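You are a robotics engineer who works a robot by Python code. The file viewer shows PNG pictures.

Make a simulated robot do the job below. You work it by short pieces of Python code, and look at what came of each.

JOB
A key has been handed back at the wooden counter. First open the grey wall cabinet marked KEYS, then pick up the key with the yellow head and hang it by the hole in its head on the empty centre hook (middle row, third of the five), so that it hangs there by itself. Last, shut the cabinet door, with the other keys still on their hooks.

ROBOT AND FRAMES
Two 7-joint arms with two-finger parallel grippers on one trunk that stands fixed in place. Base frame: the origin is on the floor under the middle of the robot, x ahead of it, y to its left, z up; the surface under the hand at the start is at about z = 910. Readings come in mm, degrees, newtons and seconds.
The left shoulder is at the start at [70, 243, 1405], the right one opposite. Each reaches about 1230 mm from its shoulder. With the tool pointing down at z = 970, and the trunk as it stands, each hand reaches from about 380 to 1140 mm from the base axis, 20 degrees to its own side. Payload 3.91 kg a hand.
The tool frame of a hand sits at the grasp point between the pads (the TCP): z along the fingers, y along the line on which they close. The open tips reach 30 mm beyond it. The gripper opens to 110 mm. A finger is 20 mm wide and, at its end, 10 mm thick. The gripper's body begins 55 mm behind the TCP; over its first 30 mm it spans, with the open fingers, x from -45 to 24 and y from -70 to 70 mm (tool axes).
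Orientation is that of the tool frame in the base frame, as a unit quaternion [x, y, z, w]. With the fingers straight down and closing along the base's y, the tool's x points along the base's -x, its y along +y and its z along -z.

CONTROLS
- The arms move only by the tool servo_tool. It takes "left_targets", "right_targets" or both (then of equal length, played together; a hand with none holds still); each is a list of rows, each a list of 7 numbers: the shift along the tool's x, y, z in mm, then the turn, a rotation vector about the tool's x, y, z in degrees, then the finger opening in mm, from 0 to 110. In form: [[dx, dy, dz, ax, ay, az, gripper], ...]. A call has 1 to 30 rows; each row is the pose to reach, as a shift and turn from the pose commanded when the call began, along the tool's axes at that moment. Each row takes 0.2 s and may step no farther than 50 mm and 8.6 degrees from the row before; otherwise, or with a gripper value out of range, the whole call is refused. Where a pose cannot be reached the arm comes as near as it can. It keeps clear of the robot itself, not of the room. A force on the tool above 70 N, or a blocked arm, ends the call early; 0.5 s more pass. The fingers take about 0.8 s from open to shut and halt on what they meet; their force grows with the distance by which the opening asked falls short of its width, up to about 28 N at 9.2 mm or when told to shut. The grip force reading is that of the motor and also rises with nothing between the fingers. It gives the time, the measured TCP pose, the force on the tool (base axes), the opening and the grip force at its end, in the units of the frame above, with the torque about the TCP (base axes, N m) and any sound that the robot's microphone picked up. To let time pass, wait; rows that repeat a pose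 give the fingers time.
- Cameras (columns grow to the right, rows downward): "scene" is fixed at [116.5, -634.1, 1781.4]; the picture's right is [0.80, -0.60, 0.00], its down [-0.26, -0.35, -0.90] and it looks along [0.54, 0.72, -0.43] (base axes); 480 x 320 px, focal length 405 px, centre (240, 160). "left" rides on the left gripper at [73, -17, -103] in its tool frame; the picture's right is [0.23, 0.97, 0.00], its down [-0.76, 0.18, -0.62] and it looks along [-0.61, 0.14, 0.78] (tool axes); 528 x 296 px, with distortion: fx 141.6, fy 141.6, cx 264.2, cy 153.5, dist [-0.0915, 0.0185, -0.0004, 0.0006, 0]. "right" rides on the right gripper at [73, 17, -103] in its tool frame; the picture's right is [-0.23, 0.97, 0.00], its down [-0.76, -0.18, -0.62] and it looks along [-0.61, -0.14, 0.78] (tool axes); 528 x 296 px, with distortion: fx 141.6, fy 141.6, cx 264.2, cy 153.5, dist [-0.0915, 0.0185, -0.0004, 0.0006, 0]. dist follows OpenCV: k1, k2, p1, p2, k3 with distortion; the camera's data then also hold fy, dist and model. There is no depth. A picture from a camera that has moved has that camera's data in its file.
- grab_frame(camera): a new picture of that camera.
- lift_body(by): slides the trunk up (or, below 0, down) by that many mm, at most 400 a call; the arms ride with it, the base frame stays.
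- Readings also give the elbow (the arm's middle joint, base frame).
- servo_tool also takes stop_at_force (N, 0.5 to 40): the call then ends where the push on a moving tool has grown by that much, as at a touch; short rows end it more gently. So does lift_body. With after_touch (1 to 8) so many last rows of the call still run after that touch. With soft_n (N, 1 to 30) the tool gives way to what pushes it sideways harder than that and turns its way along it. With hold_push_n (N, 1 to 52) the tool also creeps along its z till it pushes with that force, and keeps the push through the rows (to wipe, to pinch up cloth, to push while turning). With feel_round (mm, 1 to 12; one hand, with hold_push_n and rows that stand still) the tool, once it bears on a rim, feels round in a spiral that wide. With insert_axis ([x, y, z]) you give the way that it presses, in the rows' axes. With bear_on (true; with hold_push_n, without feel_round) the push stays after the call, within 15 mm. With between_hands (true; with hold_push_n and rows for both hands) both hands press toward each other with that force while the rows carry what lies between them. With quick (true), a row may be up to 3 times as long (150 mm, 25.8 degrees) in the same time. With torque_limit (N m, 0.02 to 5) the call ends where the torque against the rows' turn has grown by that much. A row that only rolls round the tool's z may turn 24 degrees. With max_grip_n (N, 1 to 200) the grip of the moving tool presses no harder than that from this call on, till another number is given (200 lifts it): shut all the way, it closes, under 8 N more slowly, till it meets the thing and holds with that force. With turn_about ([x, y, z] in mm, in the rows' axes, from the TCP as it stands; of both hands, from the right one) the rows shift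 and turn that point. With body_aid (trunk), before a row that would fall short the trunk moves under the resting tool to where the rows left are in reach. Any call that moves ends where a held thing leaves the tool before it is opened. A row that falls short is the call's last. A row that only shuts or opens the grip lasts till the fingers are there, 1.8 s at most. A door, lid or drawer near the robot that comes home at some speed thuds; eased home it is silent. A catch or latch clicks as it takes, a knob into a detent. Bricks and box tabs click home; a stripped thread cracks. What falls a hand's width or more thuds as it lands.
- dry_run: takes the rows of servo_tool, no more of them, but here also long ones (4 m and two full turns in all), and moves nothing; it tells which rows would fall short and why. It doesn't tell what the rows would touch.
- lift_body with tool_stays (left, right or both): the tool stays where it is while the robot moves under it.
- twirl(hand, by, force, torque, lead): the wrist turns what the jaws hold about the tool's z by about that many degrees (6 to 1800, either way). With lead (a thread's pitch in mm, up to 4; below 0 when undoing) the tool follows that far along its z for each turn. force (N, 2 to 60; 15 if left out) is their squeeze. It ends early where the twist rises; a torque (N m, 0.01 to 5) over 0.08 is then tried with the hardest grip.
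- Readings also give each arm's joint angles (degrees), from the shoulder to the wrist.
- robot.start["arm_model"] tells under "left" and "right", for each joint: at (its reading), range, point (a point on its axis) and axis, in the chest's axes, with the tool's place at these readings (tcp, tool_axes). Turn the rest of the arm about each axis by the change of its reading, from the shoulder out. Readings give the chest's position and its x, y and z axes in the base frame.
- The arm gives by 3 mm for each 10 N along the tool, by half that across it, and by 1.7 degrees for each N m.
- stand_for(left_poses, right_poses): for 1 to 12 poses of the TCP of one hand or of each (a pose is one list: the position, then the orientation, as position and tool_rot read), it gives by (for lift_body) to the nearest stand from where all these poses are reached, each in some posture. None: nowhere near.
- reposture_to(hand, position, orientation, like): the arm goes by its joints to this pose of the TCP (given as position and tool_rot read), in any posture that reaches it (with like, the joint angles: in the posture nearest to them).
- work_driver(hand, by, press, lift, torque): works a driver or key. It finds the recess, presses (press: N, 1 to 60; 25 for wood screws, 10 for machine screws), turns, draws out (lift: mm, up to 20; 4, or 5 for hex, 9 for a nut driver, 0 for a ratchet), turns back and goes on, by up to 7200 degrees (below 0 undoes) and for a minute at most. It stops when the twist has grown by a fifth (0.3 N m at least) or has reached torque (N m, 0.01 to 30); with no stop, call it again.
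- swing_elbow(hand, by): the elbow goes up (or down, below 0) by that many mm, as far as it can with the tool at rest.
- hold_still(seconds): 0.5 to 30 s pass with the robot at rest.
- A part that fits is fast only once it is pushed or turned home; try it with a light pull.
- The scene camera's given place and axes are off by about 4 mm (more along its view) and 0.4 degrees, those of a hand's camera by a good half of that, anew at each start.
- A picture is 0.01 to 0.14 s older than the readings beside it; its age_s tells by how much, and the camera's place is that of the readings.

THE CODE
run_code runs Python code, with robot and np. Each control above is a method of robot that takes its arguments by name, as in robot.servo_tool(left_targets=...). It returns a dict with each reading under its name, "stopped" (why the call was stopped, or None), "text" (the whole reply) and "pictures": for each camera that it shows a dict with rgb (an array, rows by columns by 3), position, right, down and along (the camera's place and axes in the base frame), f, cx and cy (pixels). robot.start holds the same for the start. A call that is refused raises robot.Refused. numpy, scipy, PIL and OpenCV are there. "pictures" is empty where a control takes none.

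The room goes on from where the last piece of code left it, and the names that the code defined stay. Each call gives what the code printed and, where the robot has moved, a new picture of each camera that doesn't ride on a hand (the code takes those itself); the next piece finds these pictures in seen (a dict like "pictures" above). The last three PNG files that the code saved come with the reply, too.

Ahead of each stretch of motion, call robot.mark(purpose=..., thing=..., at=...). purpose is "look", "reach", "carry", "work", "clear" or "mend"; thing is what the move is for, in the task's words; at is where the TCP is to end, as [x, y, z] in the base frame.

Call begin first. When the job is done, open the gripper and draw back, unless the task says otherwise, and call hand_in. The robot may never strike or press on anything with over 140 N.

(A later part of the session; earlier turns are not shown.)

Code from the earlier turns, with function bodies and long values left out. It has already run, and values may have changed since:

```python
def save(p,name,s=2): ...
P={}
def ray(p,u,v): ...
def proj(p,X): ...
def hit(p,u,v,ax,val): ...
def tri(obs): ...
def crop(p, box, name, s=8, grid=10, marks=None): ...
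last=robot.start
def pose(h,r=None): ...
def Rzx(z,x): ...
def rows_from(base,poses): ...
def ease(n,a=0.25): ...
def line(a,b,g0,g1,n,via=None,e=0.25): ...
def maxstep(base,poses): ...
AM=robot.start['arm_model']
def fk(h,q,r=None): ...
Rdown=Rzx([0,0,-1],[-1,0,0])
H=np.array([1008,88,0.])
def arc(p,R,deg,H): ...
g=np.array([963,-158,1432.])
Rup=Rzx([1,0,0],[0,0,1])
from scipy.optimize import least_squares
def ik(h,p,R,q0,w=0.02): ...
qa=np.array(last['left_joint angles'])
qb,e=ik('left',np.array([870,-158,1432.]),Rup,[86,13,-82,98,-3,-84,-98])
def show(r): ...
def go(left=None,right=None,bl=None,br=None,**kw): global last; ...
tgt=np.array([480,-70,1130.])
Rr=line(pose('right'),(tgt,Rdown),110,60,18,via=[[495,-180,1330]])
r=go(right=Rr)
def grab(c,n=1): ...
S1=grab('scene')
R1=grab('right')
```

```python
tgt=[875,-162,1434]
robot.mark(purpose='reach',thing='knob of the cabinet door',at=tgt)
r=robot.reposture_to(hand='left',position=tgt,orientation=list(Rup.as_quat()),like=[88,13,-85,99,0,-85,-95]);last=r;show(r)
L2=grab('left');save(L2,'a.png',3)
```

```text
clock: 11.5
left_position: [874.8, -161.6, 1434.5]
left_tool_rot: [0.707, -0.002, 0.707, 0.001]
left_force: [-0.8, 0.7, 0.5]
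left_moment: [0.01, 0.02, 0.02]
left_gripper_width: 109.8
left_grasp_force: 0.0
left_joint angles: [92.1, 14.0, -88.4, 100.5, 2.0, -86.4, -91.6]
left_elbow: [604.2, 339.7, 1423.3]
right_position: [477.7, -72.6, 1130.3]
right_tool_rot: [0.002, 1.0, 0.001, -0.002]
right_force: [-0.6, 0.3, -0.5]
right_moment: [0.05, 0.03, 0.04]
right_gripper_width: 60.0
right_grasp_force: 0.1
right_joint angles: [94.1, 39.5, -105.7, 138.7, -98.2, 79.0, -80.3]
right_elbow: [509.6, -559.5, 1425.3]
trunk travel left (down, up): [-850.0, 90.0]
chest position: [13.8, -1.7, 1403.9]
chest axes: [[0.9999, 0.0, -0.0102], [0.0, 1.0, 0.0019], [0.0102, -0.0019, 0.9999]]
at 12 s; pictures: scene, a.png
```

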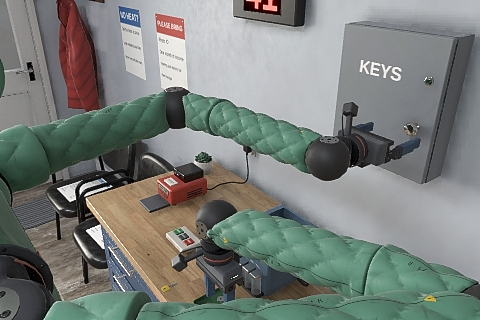

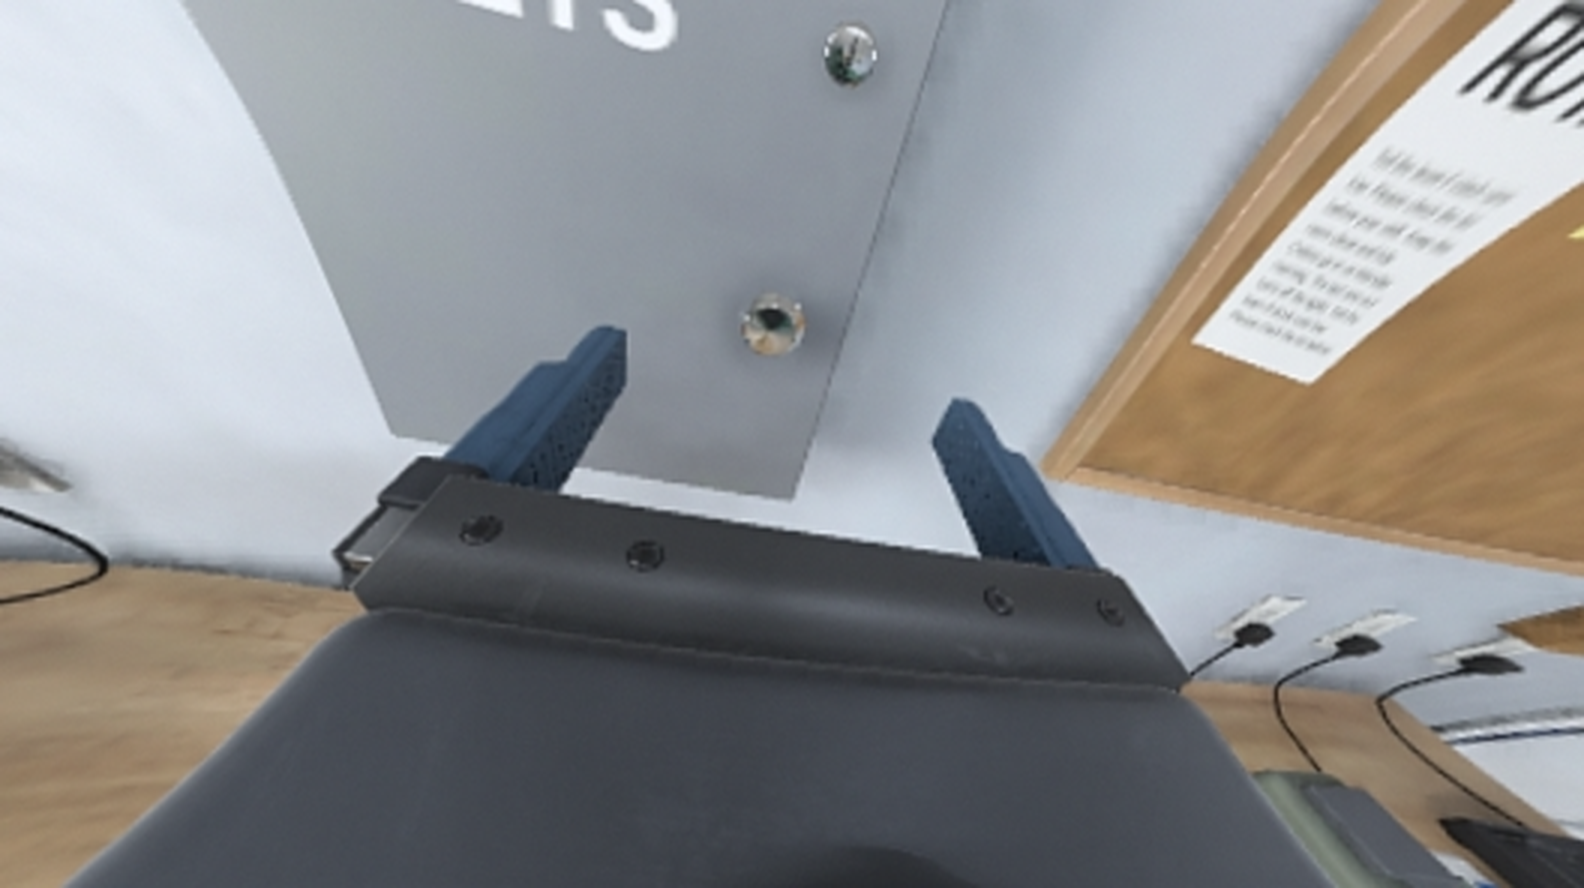

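```python
S2=grab('scene')
print('knob',tri([(S1,410.3,129),(L2,772.5/3,324/3)]))
print('lock',tri([(S1,428.6,81),(L2,850/3,55/3)]))
print('BR',tri([(S1,421.2,184.2),(L2,794/3,498/3)]))
print('BL',tri([(S1,332,146.3),(L2,392/3,434/3)]))
# fingertips for calibration
p,R=pose('left')
tips=[p+R.apply([sx*10,sy*(55+t),30]) for sy in(-1,1) for sx in (-1,1) for t in (0,10)]
crop(S2,(345,105,435,170),'a.png',14,10,proj(S2,tips))
crop(L2,(175,85,345,175),'b.png',8,10,proj(L2,tips))
```

```text
knob (array([ 981.184, -154.396, 1429.508]), [array([-0.239,  0.712]), array([ 0.205, -1.234])])
lock (array([1008.348, -162.112, 1543.03 ]), [array([0.342, 0.702]), array([-0.415, -1.709])])
BR (array([1003.411, -197.903, 1292.777]), [array([-0.178,  0.138]), array([ 0.155, -0.234])])
BL (array([ 983.391,   74.951, 1305.063]), [array([0.159, 0.077]), array([-0.29 , -0.081])])
at 12 s; pictures: a.png, b.png
```

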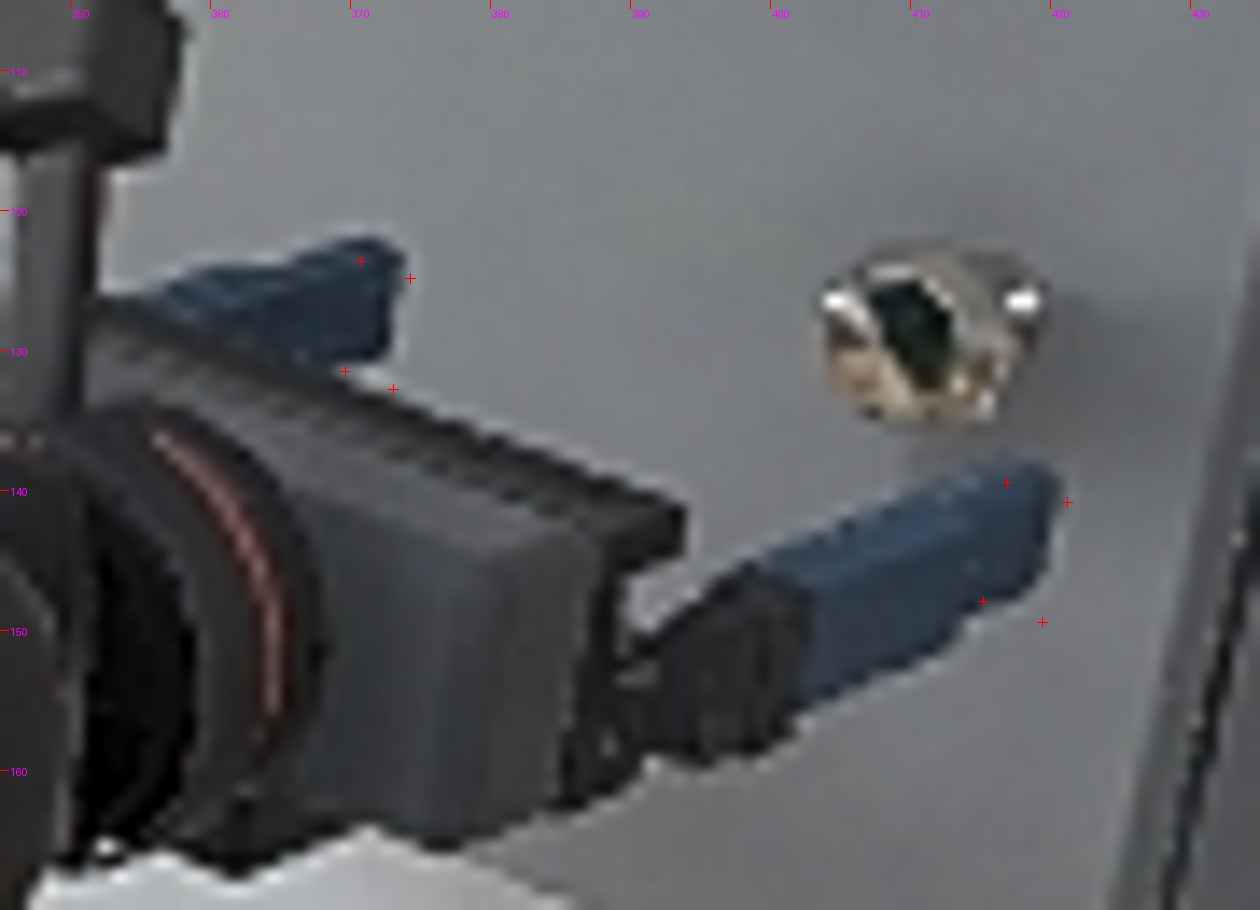

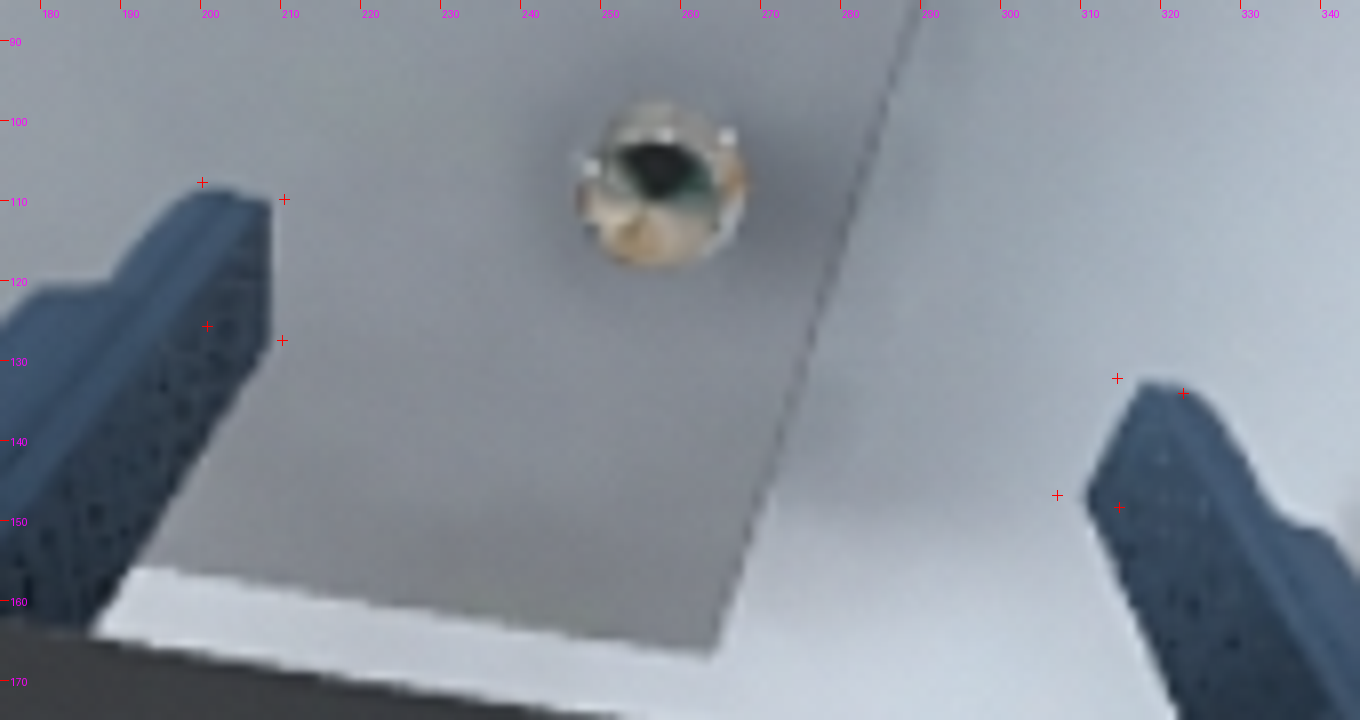

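```python
tgt=np.array([958,-156,1433.])
robot.mark(purpose='reach',thing='knob of the cabinet door',at=list(tgt))
r=go(left=line(pose('left'),(tgt,Rup),110,52,6));show(r)
L3=grab('left');S3=grab('scene');save(L3,'a.png',3)
p,R=pose('left');w=last['left_gripper_width']/2
tips=[p+R.apply([sx*10,sy*(w+t),30]) for sy in(-1,1) for sx in (-1,1) for t in (0,10)]
crop(S3,(365,100,445,160),'b.png',14,10,proj(S3,tips))
crop(L3,(205,85,325,185),'c.png',10,10,proj(L3,tips))
```

```text
clock: 13.2
left_position: [956.9, -154.4, 1432.7]
left_tool_rot: [0.708, 0.001, 0.706, -0.003]
left_force: [0.5, 0.0, 0.4]
left_moment: [-0.02, 0.02, -0.01]
left_gripper_width: 52.1
left_grasp_force: 0.0
left_joint angles: [91.6, 12.6, -88.2, 89.7, 1.6, -77.5, -92.2]
left_elbow: [604.9, 325.9, 1422.7]
right_position: [477.6, -72.5, 1130.4]
right_tool_rot: [0.002, 1.0, 0.001, -0.002]
right_force: [0.6, 1.2, -0.3]
right_moment: [0.01, 0.01, -0.02]
right_gripper_width: 60.0
right_grasp_force: 0.1
right_joint angles: [94.2, 39.5, -105.7, 138.8, -98.2, 79.0, -80.2]
right_elbow: [509.6, -559.5, 1425.3]
left joints allow a turn about the tool's z of: [130.0, -210.0]
trunk travel left (down, up): [-850.0, 90.0]
chest position: [14.2, -1.7, 1403.9]
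chest axes: [[0.9999, 0.0, -0.0105], [0.0, 1.0, 0.0019], [0.0105, -0.0019, 0.9999]]
at 13 s; pictures: scene, a.png, b.png, c.png
```

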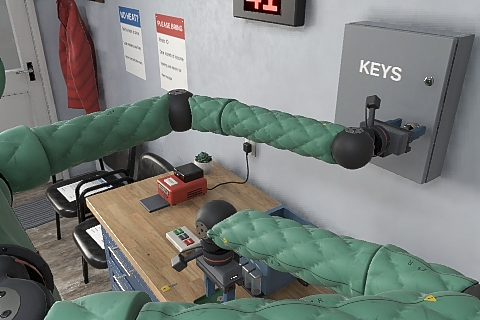

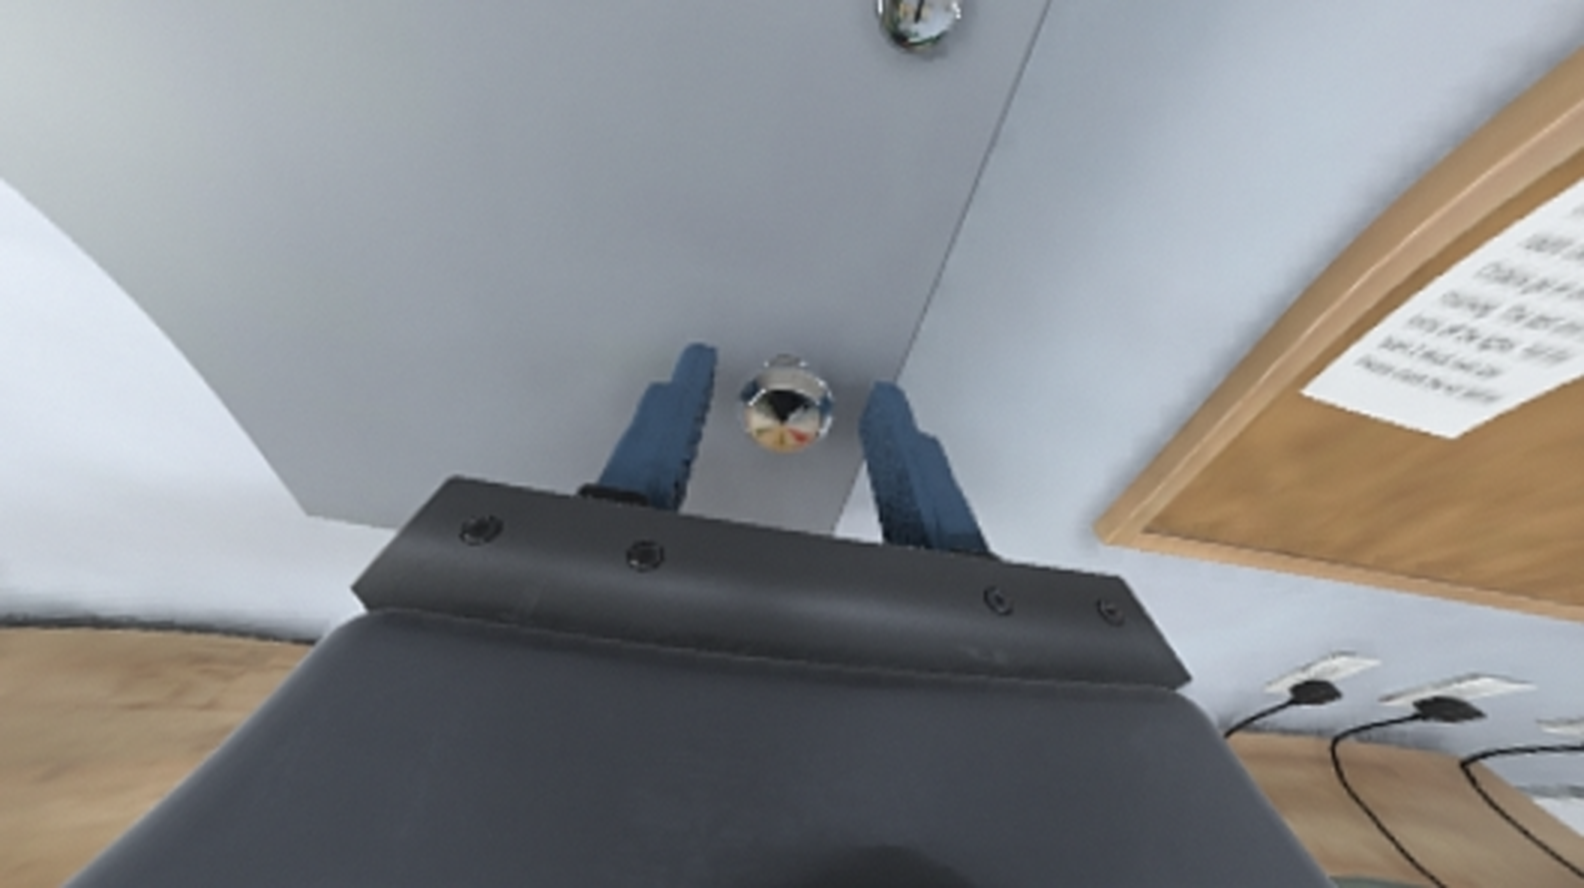

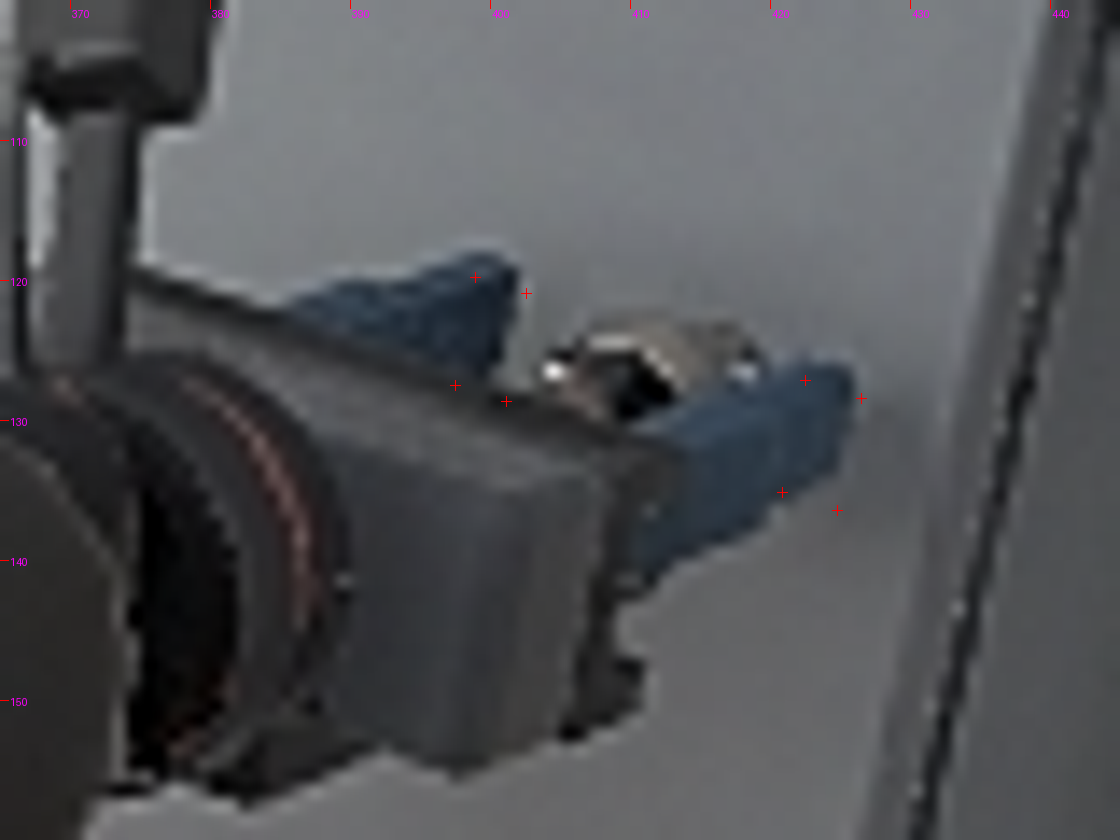

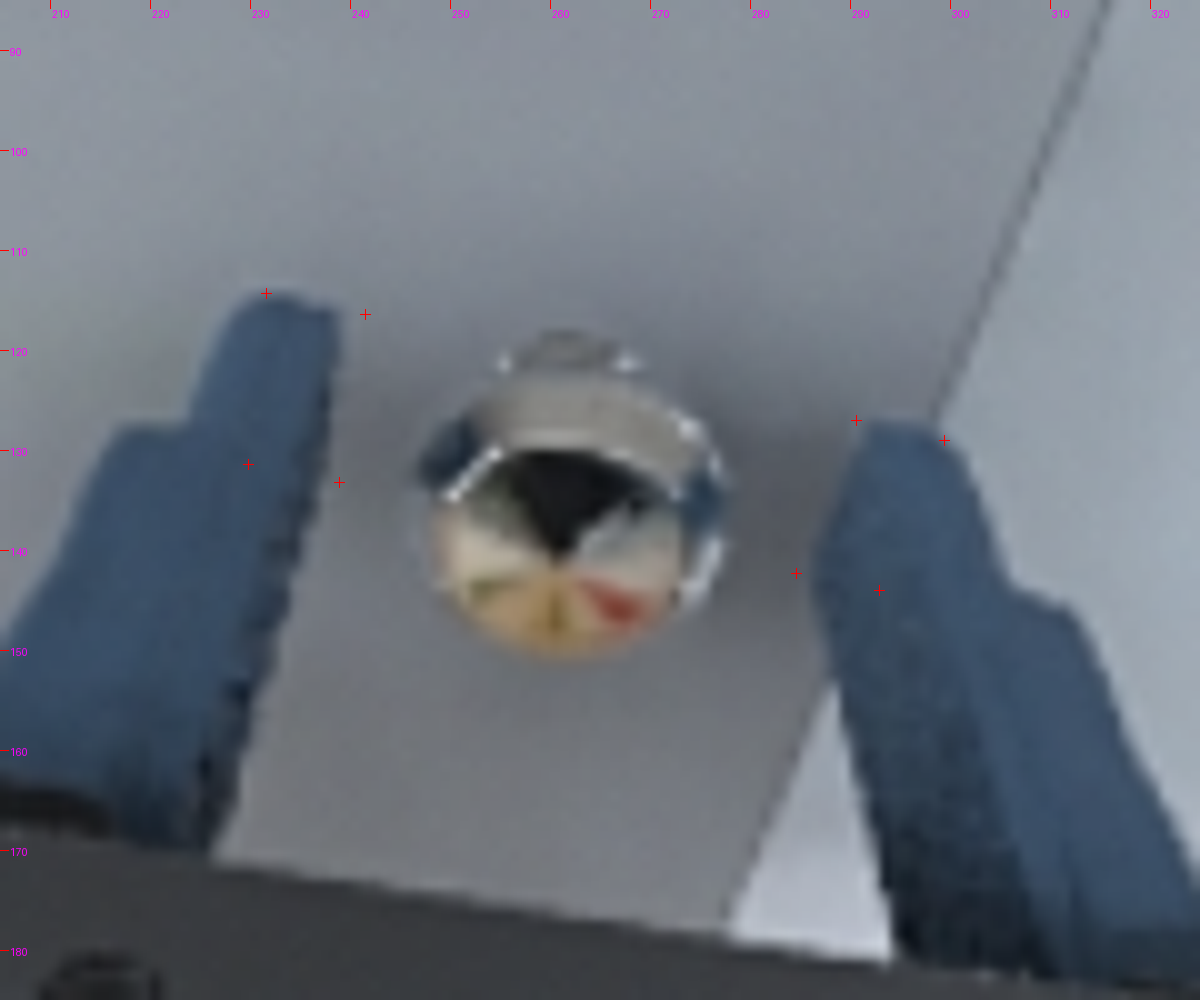

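```python
def sc(p):
    q=dict(p);q['cy']=p['cy']-1.6;q['cx']=p['cx']-0.2;return q
print('knob face',tri([(L2,256.8,109.8),(L3,260.8,140.7)]),tri([(L2,256.8,109.8),(L3,260.8,140.7),(sc(S1),408,130)]))
print('stem base',hit(L3,262,123.3,2,1433))
print('BL',tri([(L2,392/3,434/3),(L3,307/3,514/3)]),tri([(sc(S1),332,146.3),(L2,392/3,434/3),(L3,307/3,514/3)]))
print('BR',tri([(sc(S1),421.2,184.2),(L2,794/3,498/3)]))
for X in [996,1000,1004]:
    print(X,[hit(sc(S1),u,v,0,X) for u,v in [(332,146.3),(421.2,184.2),(345.3,24.2),(454,38)]])
```

```text
knob face (array([ 974.765, -152.853, 1426.759]), [array([-0.641,  0.051]), array([ 0.948, -0.074])]) (array([ 976.889, -153.048, 1425.555]), [array([-0.61 ,  0.299]), array([ 0.921, -0.221]), array([ 0.017, -0.112])])
stem base [1000.885 -151.215 1433.   ]
BL (array([1000.306,   92.595, 1289.464]), [array([-0.351, -0.279]), array([0.553, 0.292])]) (array([ 997.348,   87.628, 1293.045]), [array([-0.507, -0.322]), array([ 0.411, -0.414]), array([0.98 , 0.641])])
BR (array([1006.793, -198.378, 1288.18 ]), [array([ 0.201, -0.166]), array([-0.116,  0.202])])
996 [array([ 996.   ,   84.455, 1293.537]), array([ 996.   , -203.288, 1293.573]), array([ 996.   ,   83.894, 1641.224]), array([ 996.   , -204.202, 1643.024])]
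1000 [array([1000.   ,   87.723, 1291.319]), array([1000.   , -201.329, 1291.355]), array([1000.   ,   87.159, 1640.587]), array([1000.   , -202.247, 1642.395])]
1004 [array([1004.   ,   90.991, 1289.1  ]), array([1004.   , -199.37 , 1289.136]), array([1004.   ,   90.424, 1639.949]), array([1004.   , -200.292, 1641.765])]
at 13 s; pictures: none, as the robot has not moved
```

```python
g=np.array([966,-153.7,1427.5])
robot.mark(purpose='reach',thing='knob of the cabinet door',at=list(g))
r=go(left=line(pose('left'),(g,Rup),52,42,2)+[(g,Rup,0)])
def brief(h,r=None):
    r=r or last
    print(r['clock'],r['stopped'],{k[len(h)+1:]:v for k,v in r.items() if k.startswith(h+'_')},{k:v for k,v in r.items() if 'sound' in k or 'heard' in k})
brief('left')
G0=pose('left')
H=np.array([1014,91,0.])
if 22<last['left_gripper_width']<36:
    robot.mark(purpose='work',thing='cabinet door',at=list(arc(G0[0],G0[1],100,H)[0]))
    r=go(left=[(*arc(G0[0],G0[1],a,H),0) for a in [0.7,2,4,7,10.5,14,17.5,21,24]],soft_n=6);show(r)
    L4=grab('left');save(L4,'a.png',2)
```

```text
14.9 None {'position': [966.8, -153.6, 1425.5], 'tool_rot': [0.706, 0.001, 0.708, 0.0], 'force': [-2.1, 4.6, 0.7], 'moment': [-0.06, -0.07, 0.52], 'gripper_width': 34.5, 'grasp_force': 28.0, 'joint angles': [91.4, 12.4, -88.9, 88.4, 0.9, -76.1, -91.2], 'elbow': [606.8, 323.4, 1419.9]} {}
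clock: 17.1
left_position: [869.6, -116.3, 1427.3]
left_tool_rot: [0.691, -0.148, 0.691, 0.148]
left_force: [-2.5, -1.0, -0.4]
left_moment: [-0.01, -0.04, 0.41]
left_gripper_width: 34.5
left_grasp_force: 27.7
left_joint angles: [90.8, 26.5, -88.1, 107.7, 2.0, -57.2, -92.3]
left_elbow: [570.0, 448.4, 1416.1]
right_position: [477.4, -72.1, 1130.6]
right_tool_rot: [0.002, 1.0, 0.001, -0.002]
right_force: [0.6, -0.1, 0.5]
right_moment: [0.01, 0.03, 0.0]
right_gripper_width: 60.0
right_grasp_force: 0.1
right_joint angles: [93.9, 39.7, -106.0, 138.7, -98.6, 78.9, -80.4]
right_elbow: [508.1, -562.5, 1429.6]
left joints allow a turn about the tool's z of: [150.0, -200.0]
trunk travel left (down, up): [-850.0, 90.0]
chest position: [13.4, 0.0, 1407.1]
chest axes: [[1.0, -0.0006, -0.0097], [0.0006, 1.0, 0.0004], [0.0097, -0.0004, 1.0]]
at 17 s; pictures: scene, a.png
```

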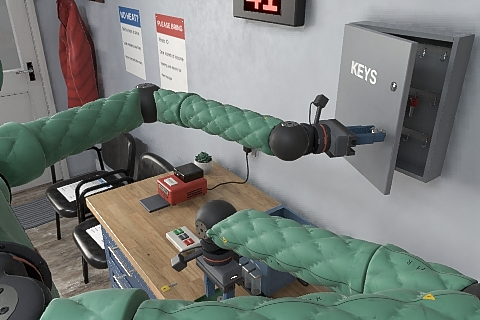

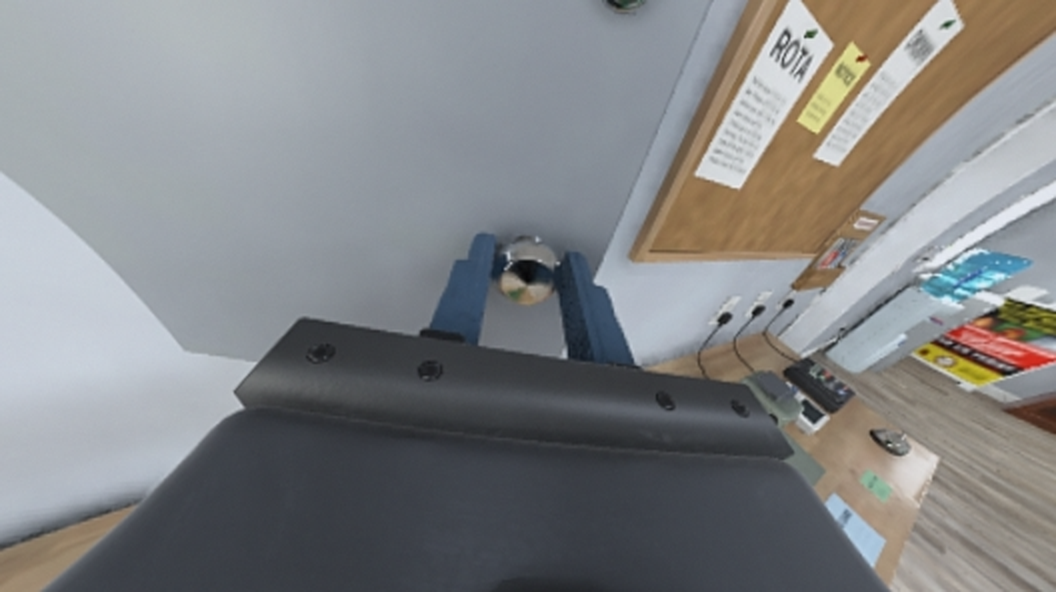

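```python
G1=pose('left');H=np.array([1007,91,0.])
Lr=[(*arc(G1[0],G1[1],a,H),0) for a in 73*ease(18,0.2)]
print(maxstep(G1,Lr),Lr[-1][0])
print(robot.dry_run(left_targets=rows_from(G1,Lr))['text'])
robot.mark(purpose='work',thing='cabinet door',at=list(Lr[-1][0]))
r=go(left=Lr,soft_n=6);show(r)
G2=pose('left')
S5=grab('scene');crop(S5,(230,10,480,210),'a.png',6);save(grab('left'),'b.png',2)
```

```text
(np.float64(21.59778882714067), np.float64(4.977272727272977)) [ 768.586  161.788 1427.3  ]
every row is in reach
clock: 21.0
left_position: [762.8, 164.1, 1426.2]
left_tool_rot: [0.474, -0.522, 0.476, 0.526]
left_force: [-1.2, -0.9, 2.0]
left_moment: [0.05, -0.02, -0.29]
left_gripper_width: 34.5
left_grasp_force: 27.4
left_joint angles: [93.4, 57.7, -91.8, 103.0, 1.8, 50.2, -89.7]
left_elbow: [388.9, 678.6, 1425.5]
right_position: [476.8, -70.8, 1130.3]
right_tool_rot: [0.002, 1.0, 0.0, -0.002]
right_force: [-0.2, -0.3, -1.1]
right_moment: [0.0, 0.03, -0.01]
right_gripper_width: 60.0
right_grasp_force: 0.1
right_joint angles: [93.8, 39.8, -106.0, 138.6, -98.6, 78.8, -80.6]
right_elbow: [508.1, -562.5, 1429.6]
left joints allow a turn about the tool's z of: [130.0, -290.0]
trunk travel left (down, up): [-850.0, 90.0]
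chest position: [12.8, 1.5, 1406.6]
chest axes: [[1.0, -0.0001, -0.0089], [0.0001, 1.0, -0.0013], [0.0089, 0.0013, 1.0]]
at 21 s; pictures: scene, a.png, b.png
```

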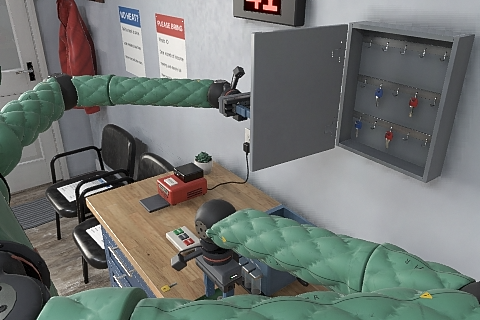

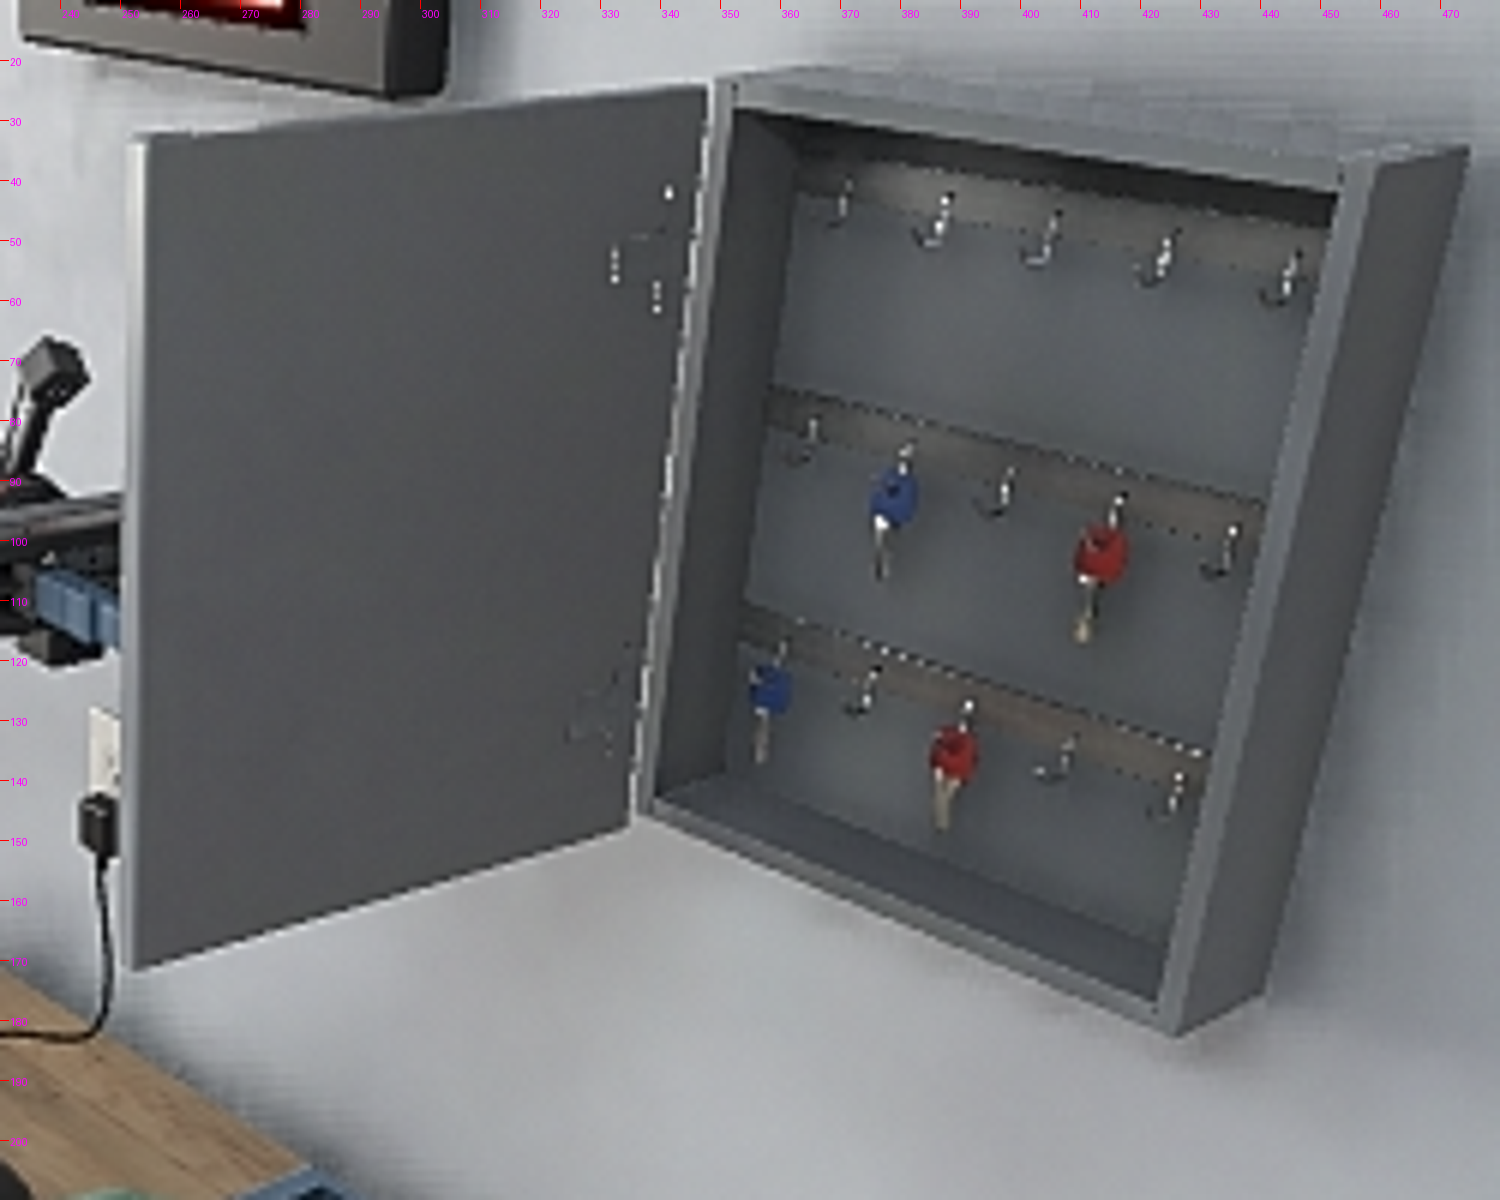

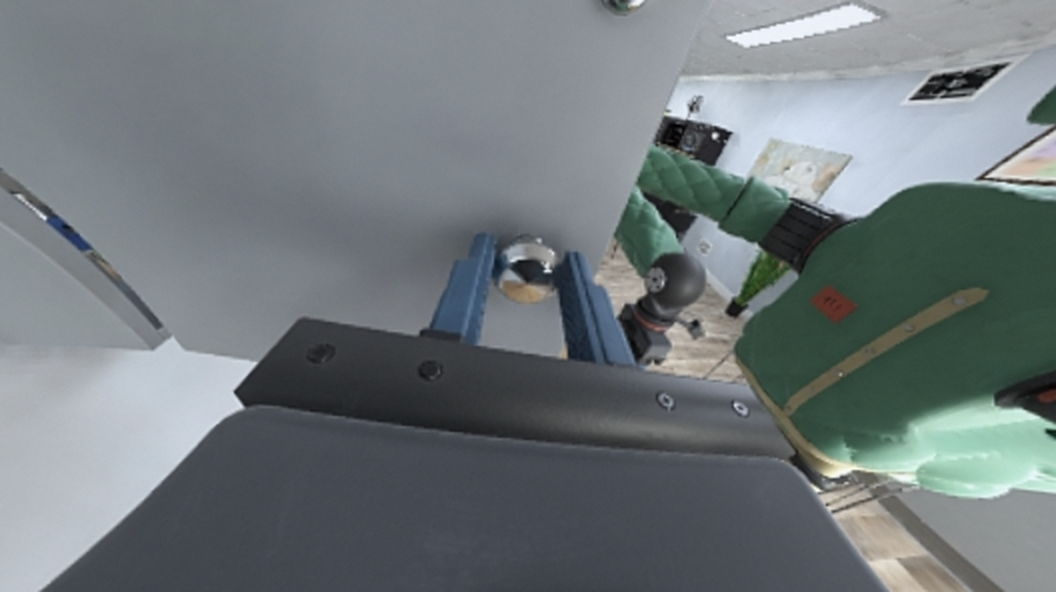

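```python
S5=grab('scene',4);R5=grab('right',4)
crop(S5,(365,75,440,125),'a.png',20,5)
crop(R5,(390,42,432,86),'b.png',22,5)
crop(S5,(152,275,187,300),'c.png',28,5)
for u,v in [(398.5,88.5),(397,95),(393,93.5)]:
    print([hit(sc(S5),u,v,1,-54)])
print(hit(R5,411.3,58.5,2,914),hit(R5,405,79.5,2,912))
```

```text
[array([1068.474,  -54.   , 1488.76 ])]
[array([1066.723,  -54.   , 1471.531])]
[array([1047.005,  -54.   , 1479.09 ])]
[482.375 233.851 914.   ] [523.145 236.987 912.   ]
at 21 s; pictures: a.png, b.png, c.png
```

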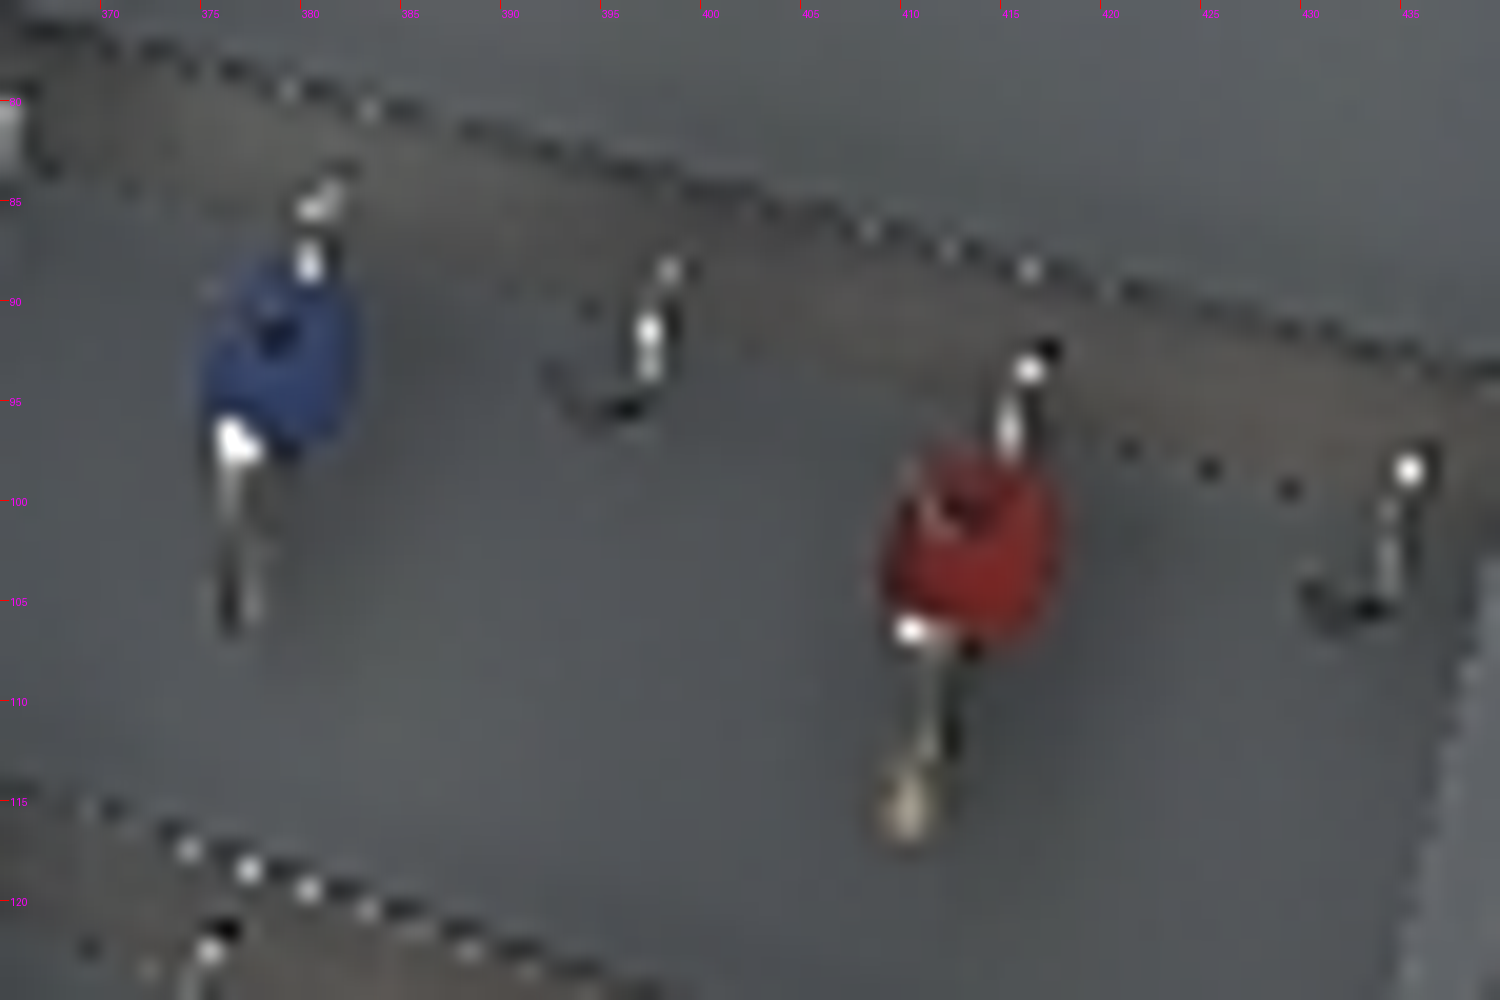

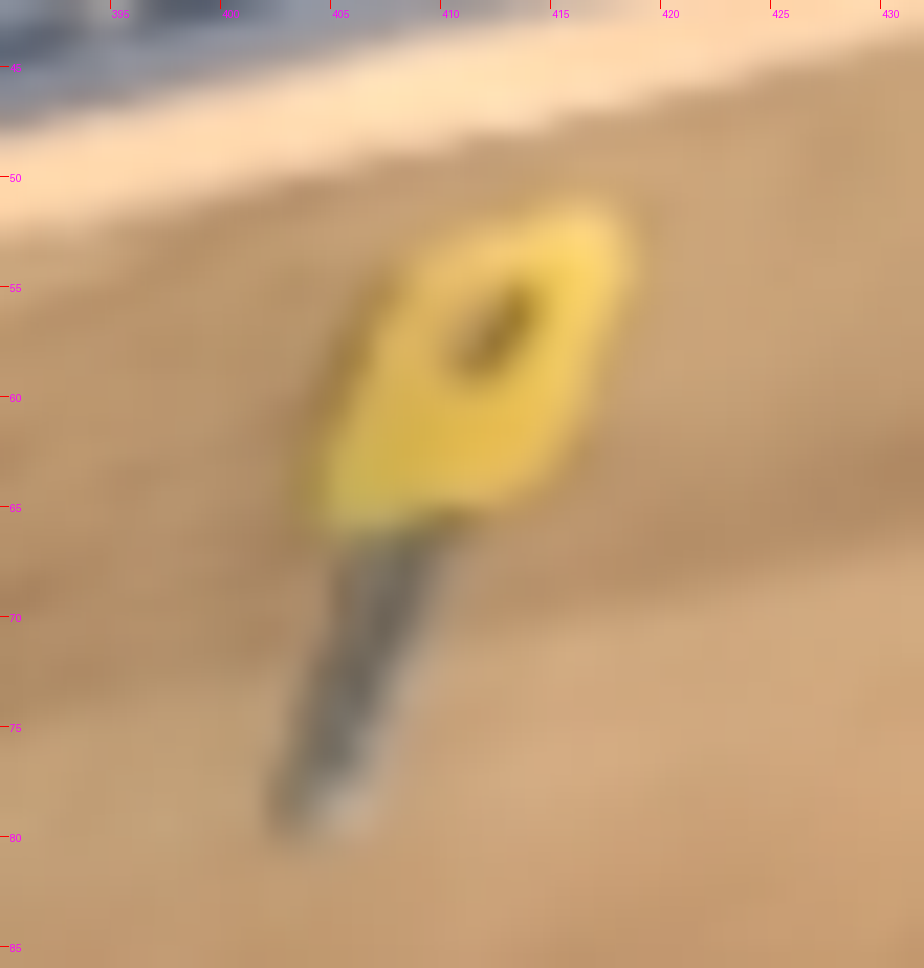

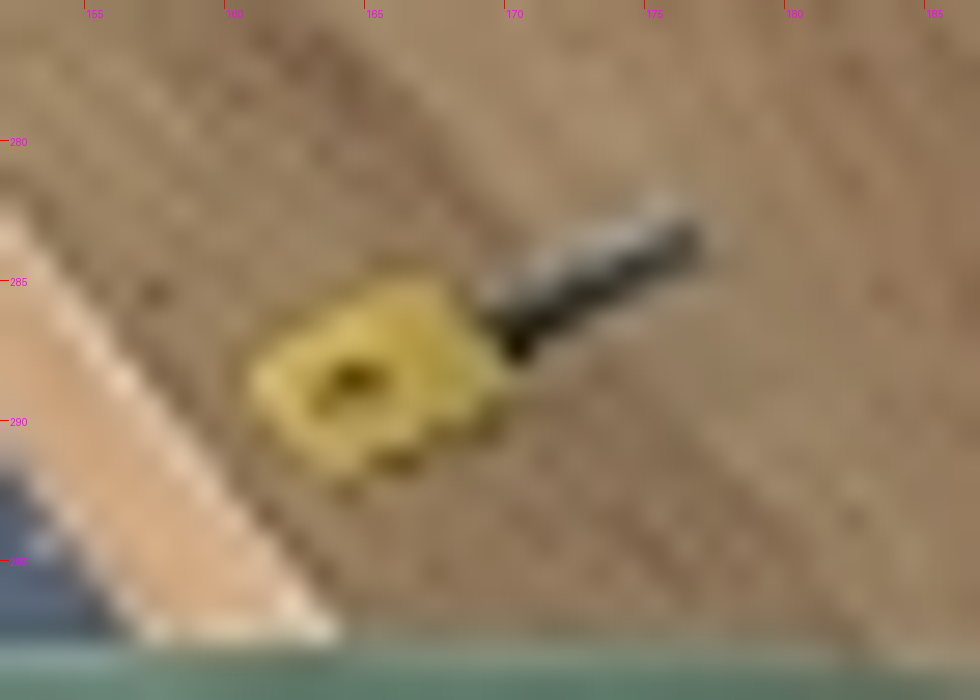

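```python
print(hit(sc(S5),164,288.7,2,914),hit(sc(S5),177,283,2,912),hit(R5,412.3,57,2,914),hit(R5,404.3,80,2,912))
print(tri([(sc(S5),164,288.7),(R5,412.3,57),(P['left'],269.4,35.8)]))
tgt=np.array([488,236,985.])
Rr=line(pose('right'),(tgt,Rdown),60,48,12,via=[[486,200,1090]])
print(maxstep(pose('right'),Rr),robot.dry_run(right_targets=rows_from(pose('right'),Rr))['text'])
robot.mark(purpose='reach',thing='key with the yellow head',at=list(tgt))
r=go(right=Rr);show(r)
R6=grab('right',3);save(R6,'a.png',2);crop(R6,(215,75,320,165),'b.png',11,5)
```

```text
[484.928 234.475 914.   ] [528.363 234.474 912.   ] [479.993 234.857 914.   ] [523.944 235.734 912.   ]
(array([479.992, 223.004, 925.706]), [array([-0.023, -0.05 ]), array([-1.226,  1.764]), array([ 0.331, -0.624])])
(np.float64(49.18739028535716), np.float64(0.03514478416450034)) every row is in reach
clock: 23.9
left_position: [762.9, 164.4, 1426.2]
left_tool_rot: [0.474, -0.521, 0.476, 0.526]
left_force: [-5.0, 0.5, 1.7]
left_moment: [-0.25, -0.12, -0.16]
left_gripper_width: 34.5
left_grasp_force: 28.3
left_joint angles: [93.6, 57.4, -91.8, 103.0, 1.7, 49.8, -89.5]
left_elbow: [393.0, 681.3, 1427.3]
right_position: [487.3, 236.9, 984.3]
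right_tool_rot: [-0.004, 1.0, -0.001, 0.004]
right_force: [0.4, -0.2, -0.4]
right_moment: [0.02, 0.0, 0.01]
right_gripper_width: 48.1
right_grasp_force: 0.0
right_joint angles: [81.5, 2.8, -108.3, 109.2, -105.5, 75.6, -70.4]
right_elbow: [605.9, -234.5, 1313.8]
right joints allow a turn about the tool's z of: [260.0, -100.0]
trunk travel left (down, up): [-850.0, 90.0]
chest position: [12.1, 5.8, 1405.5]
chest axes: [[1.0, 0.0, -0.0087], [-0.0001, 1.0, -0.0042], [0.0087, 0.0042, 1.0]]
at 24 s; pictures: scene, a.png, b.png
```

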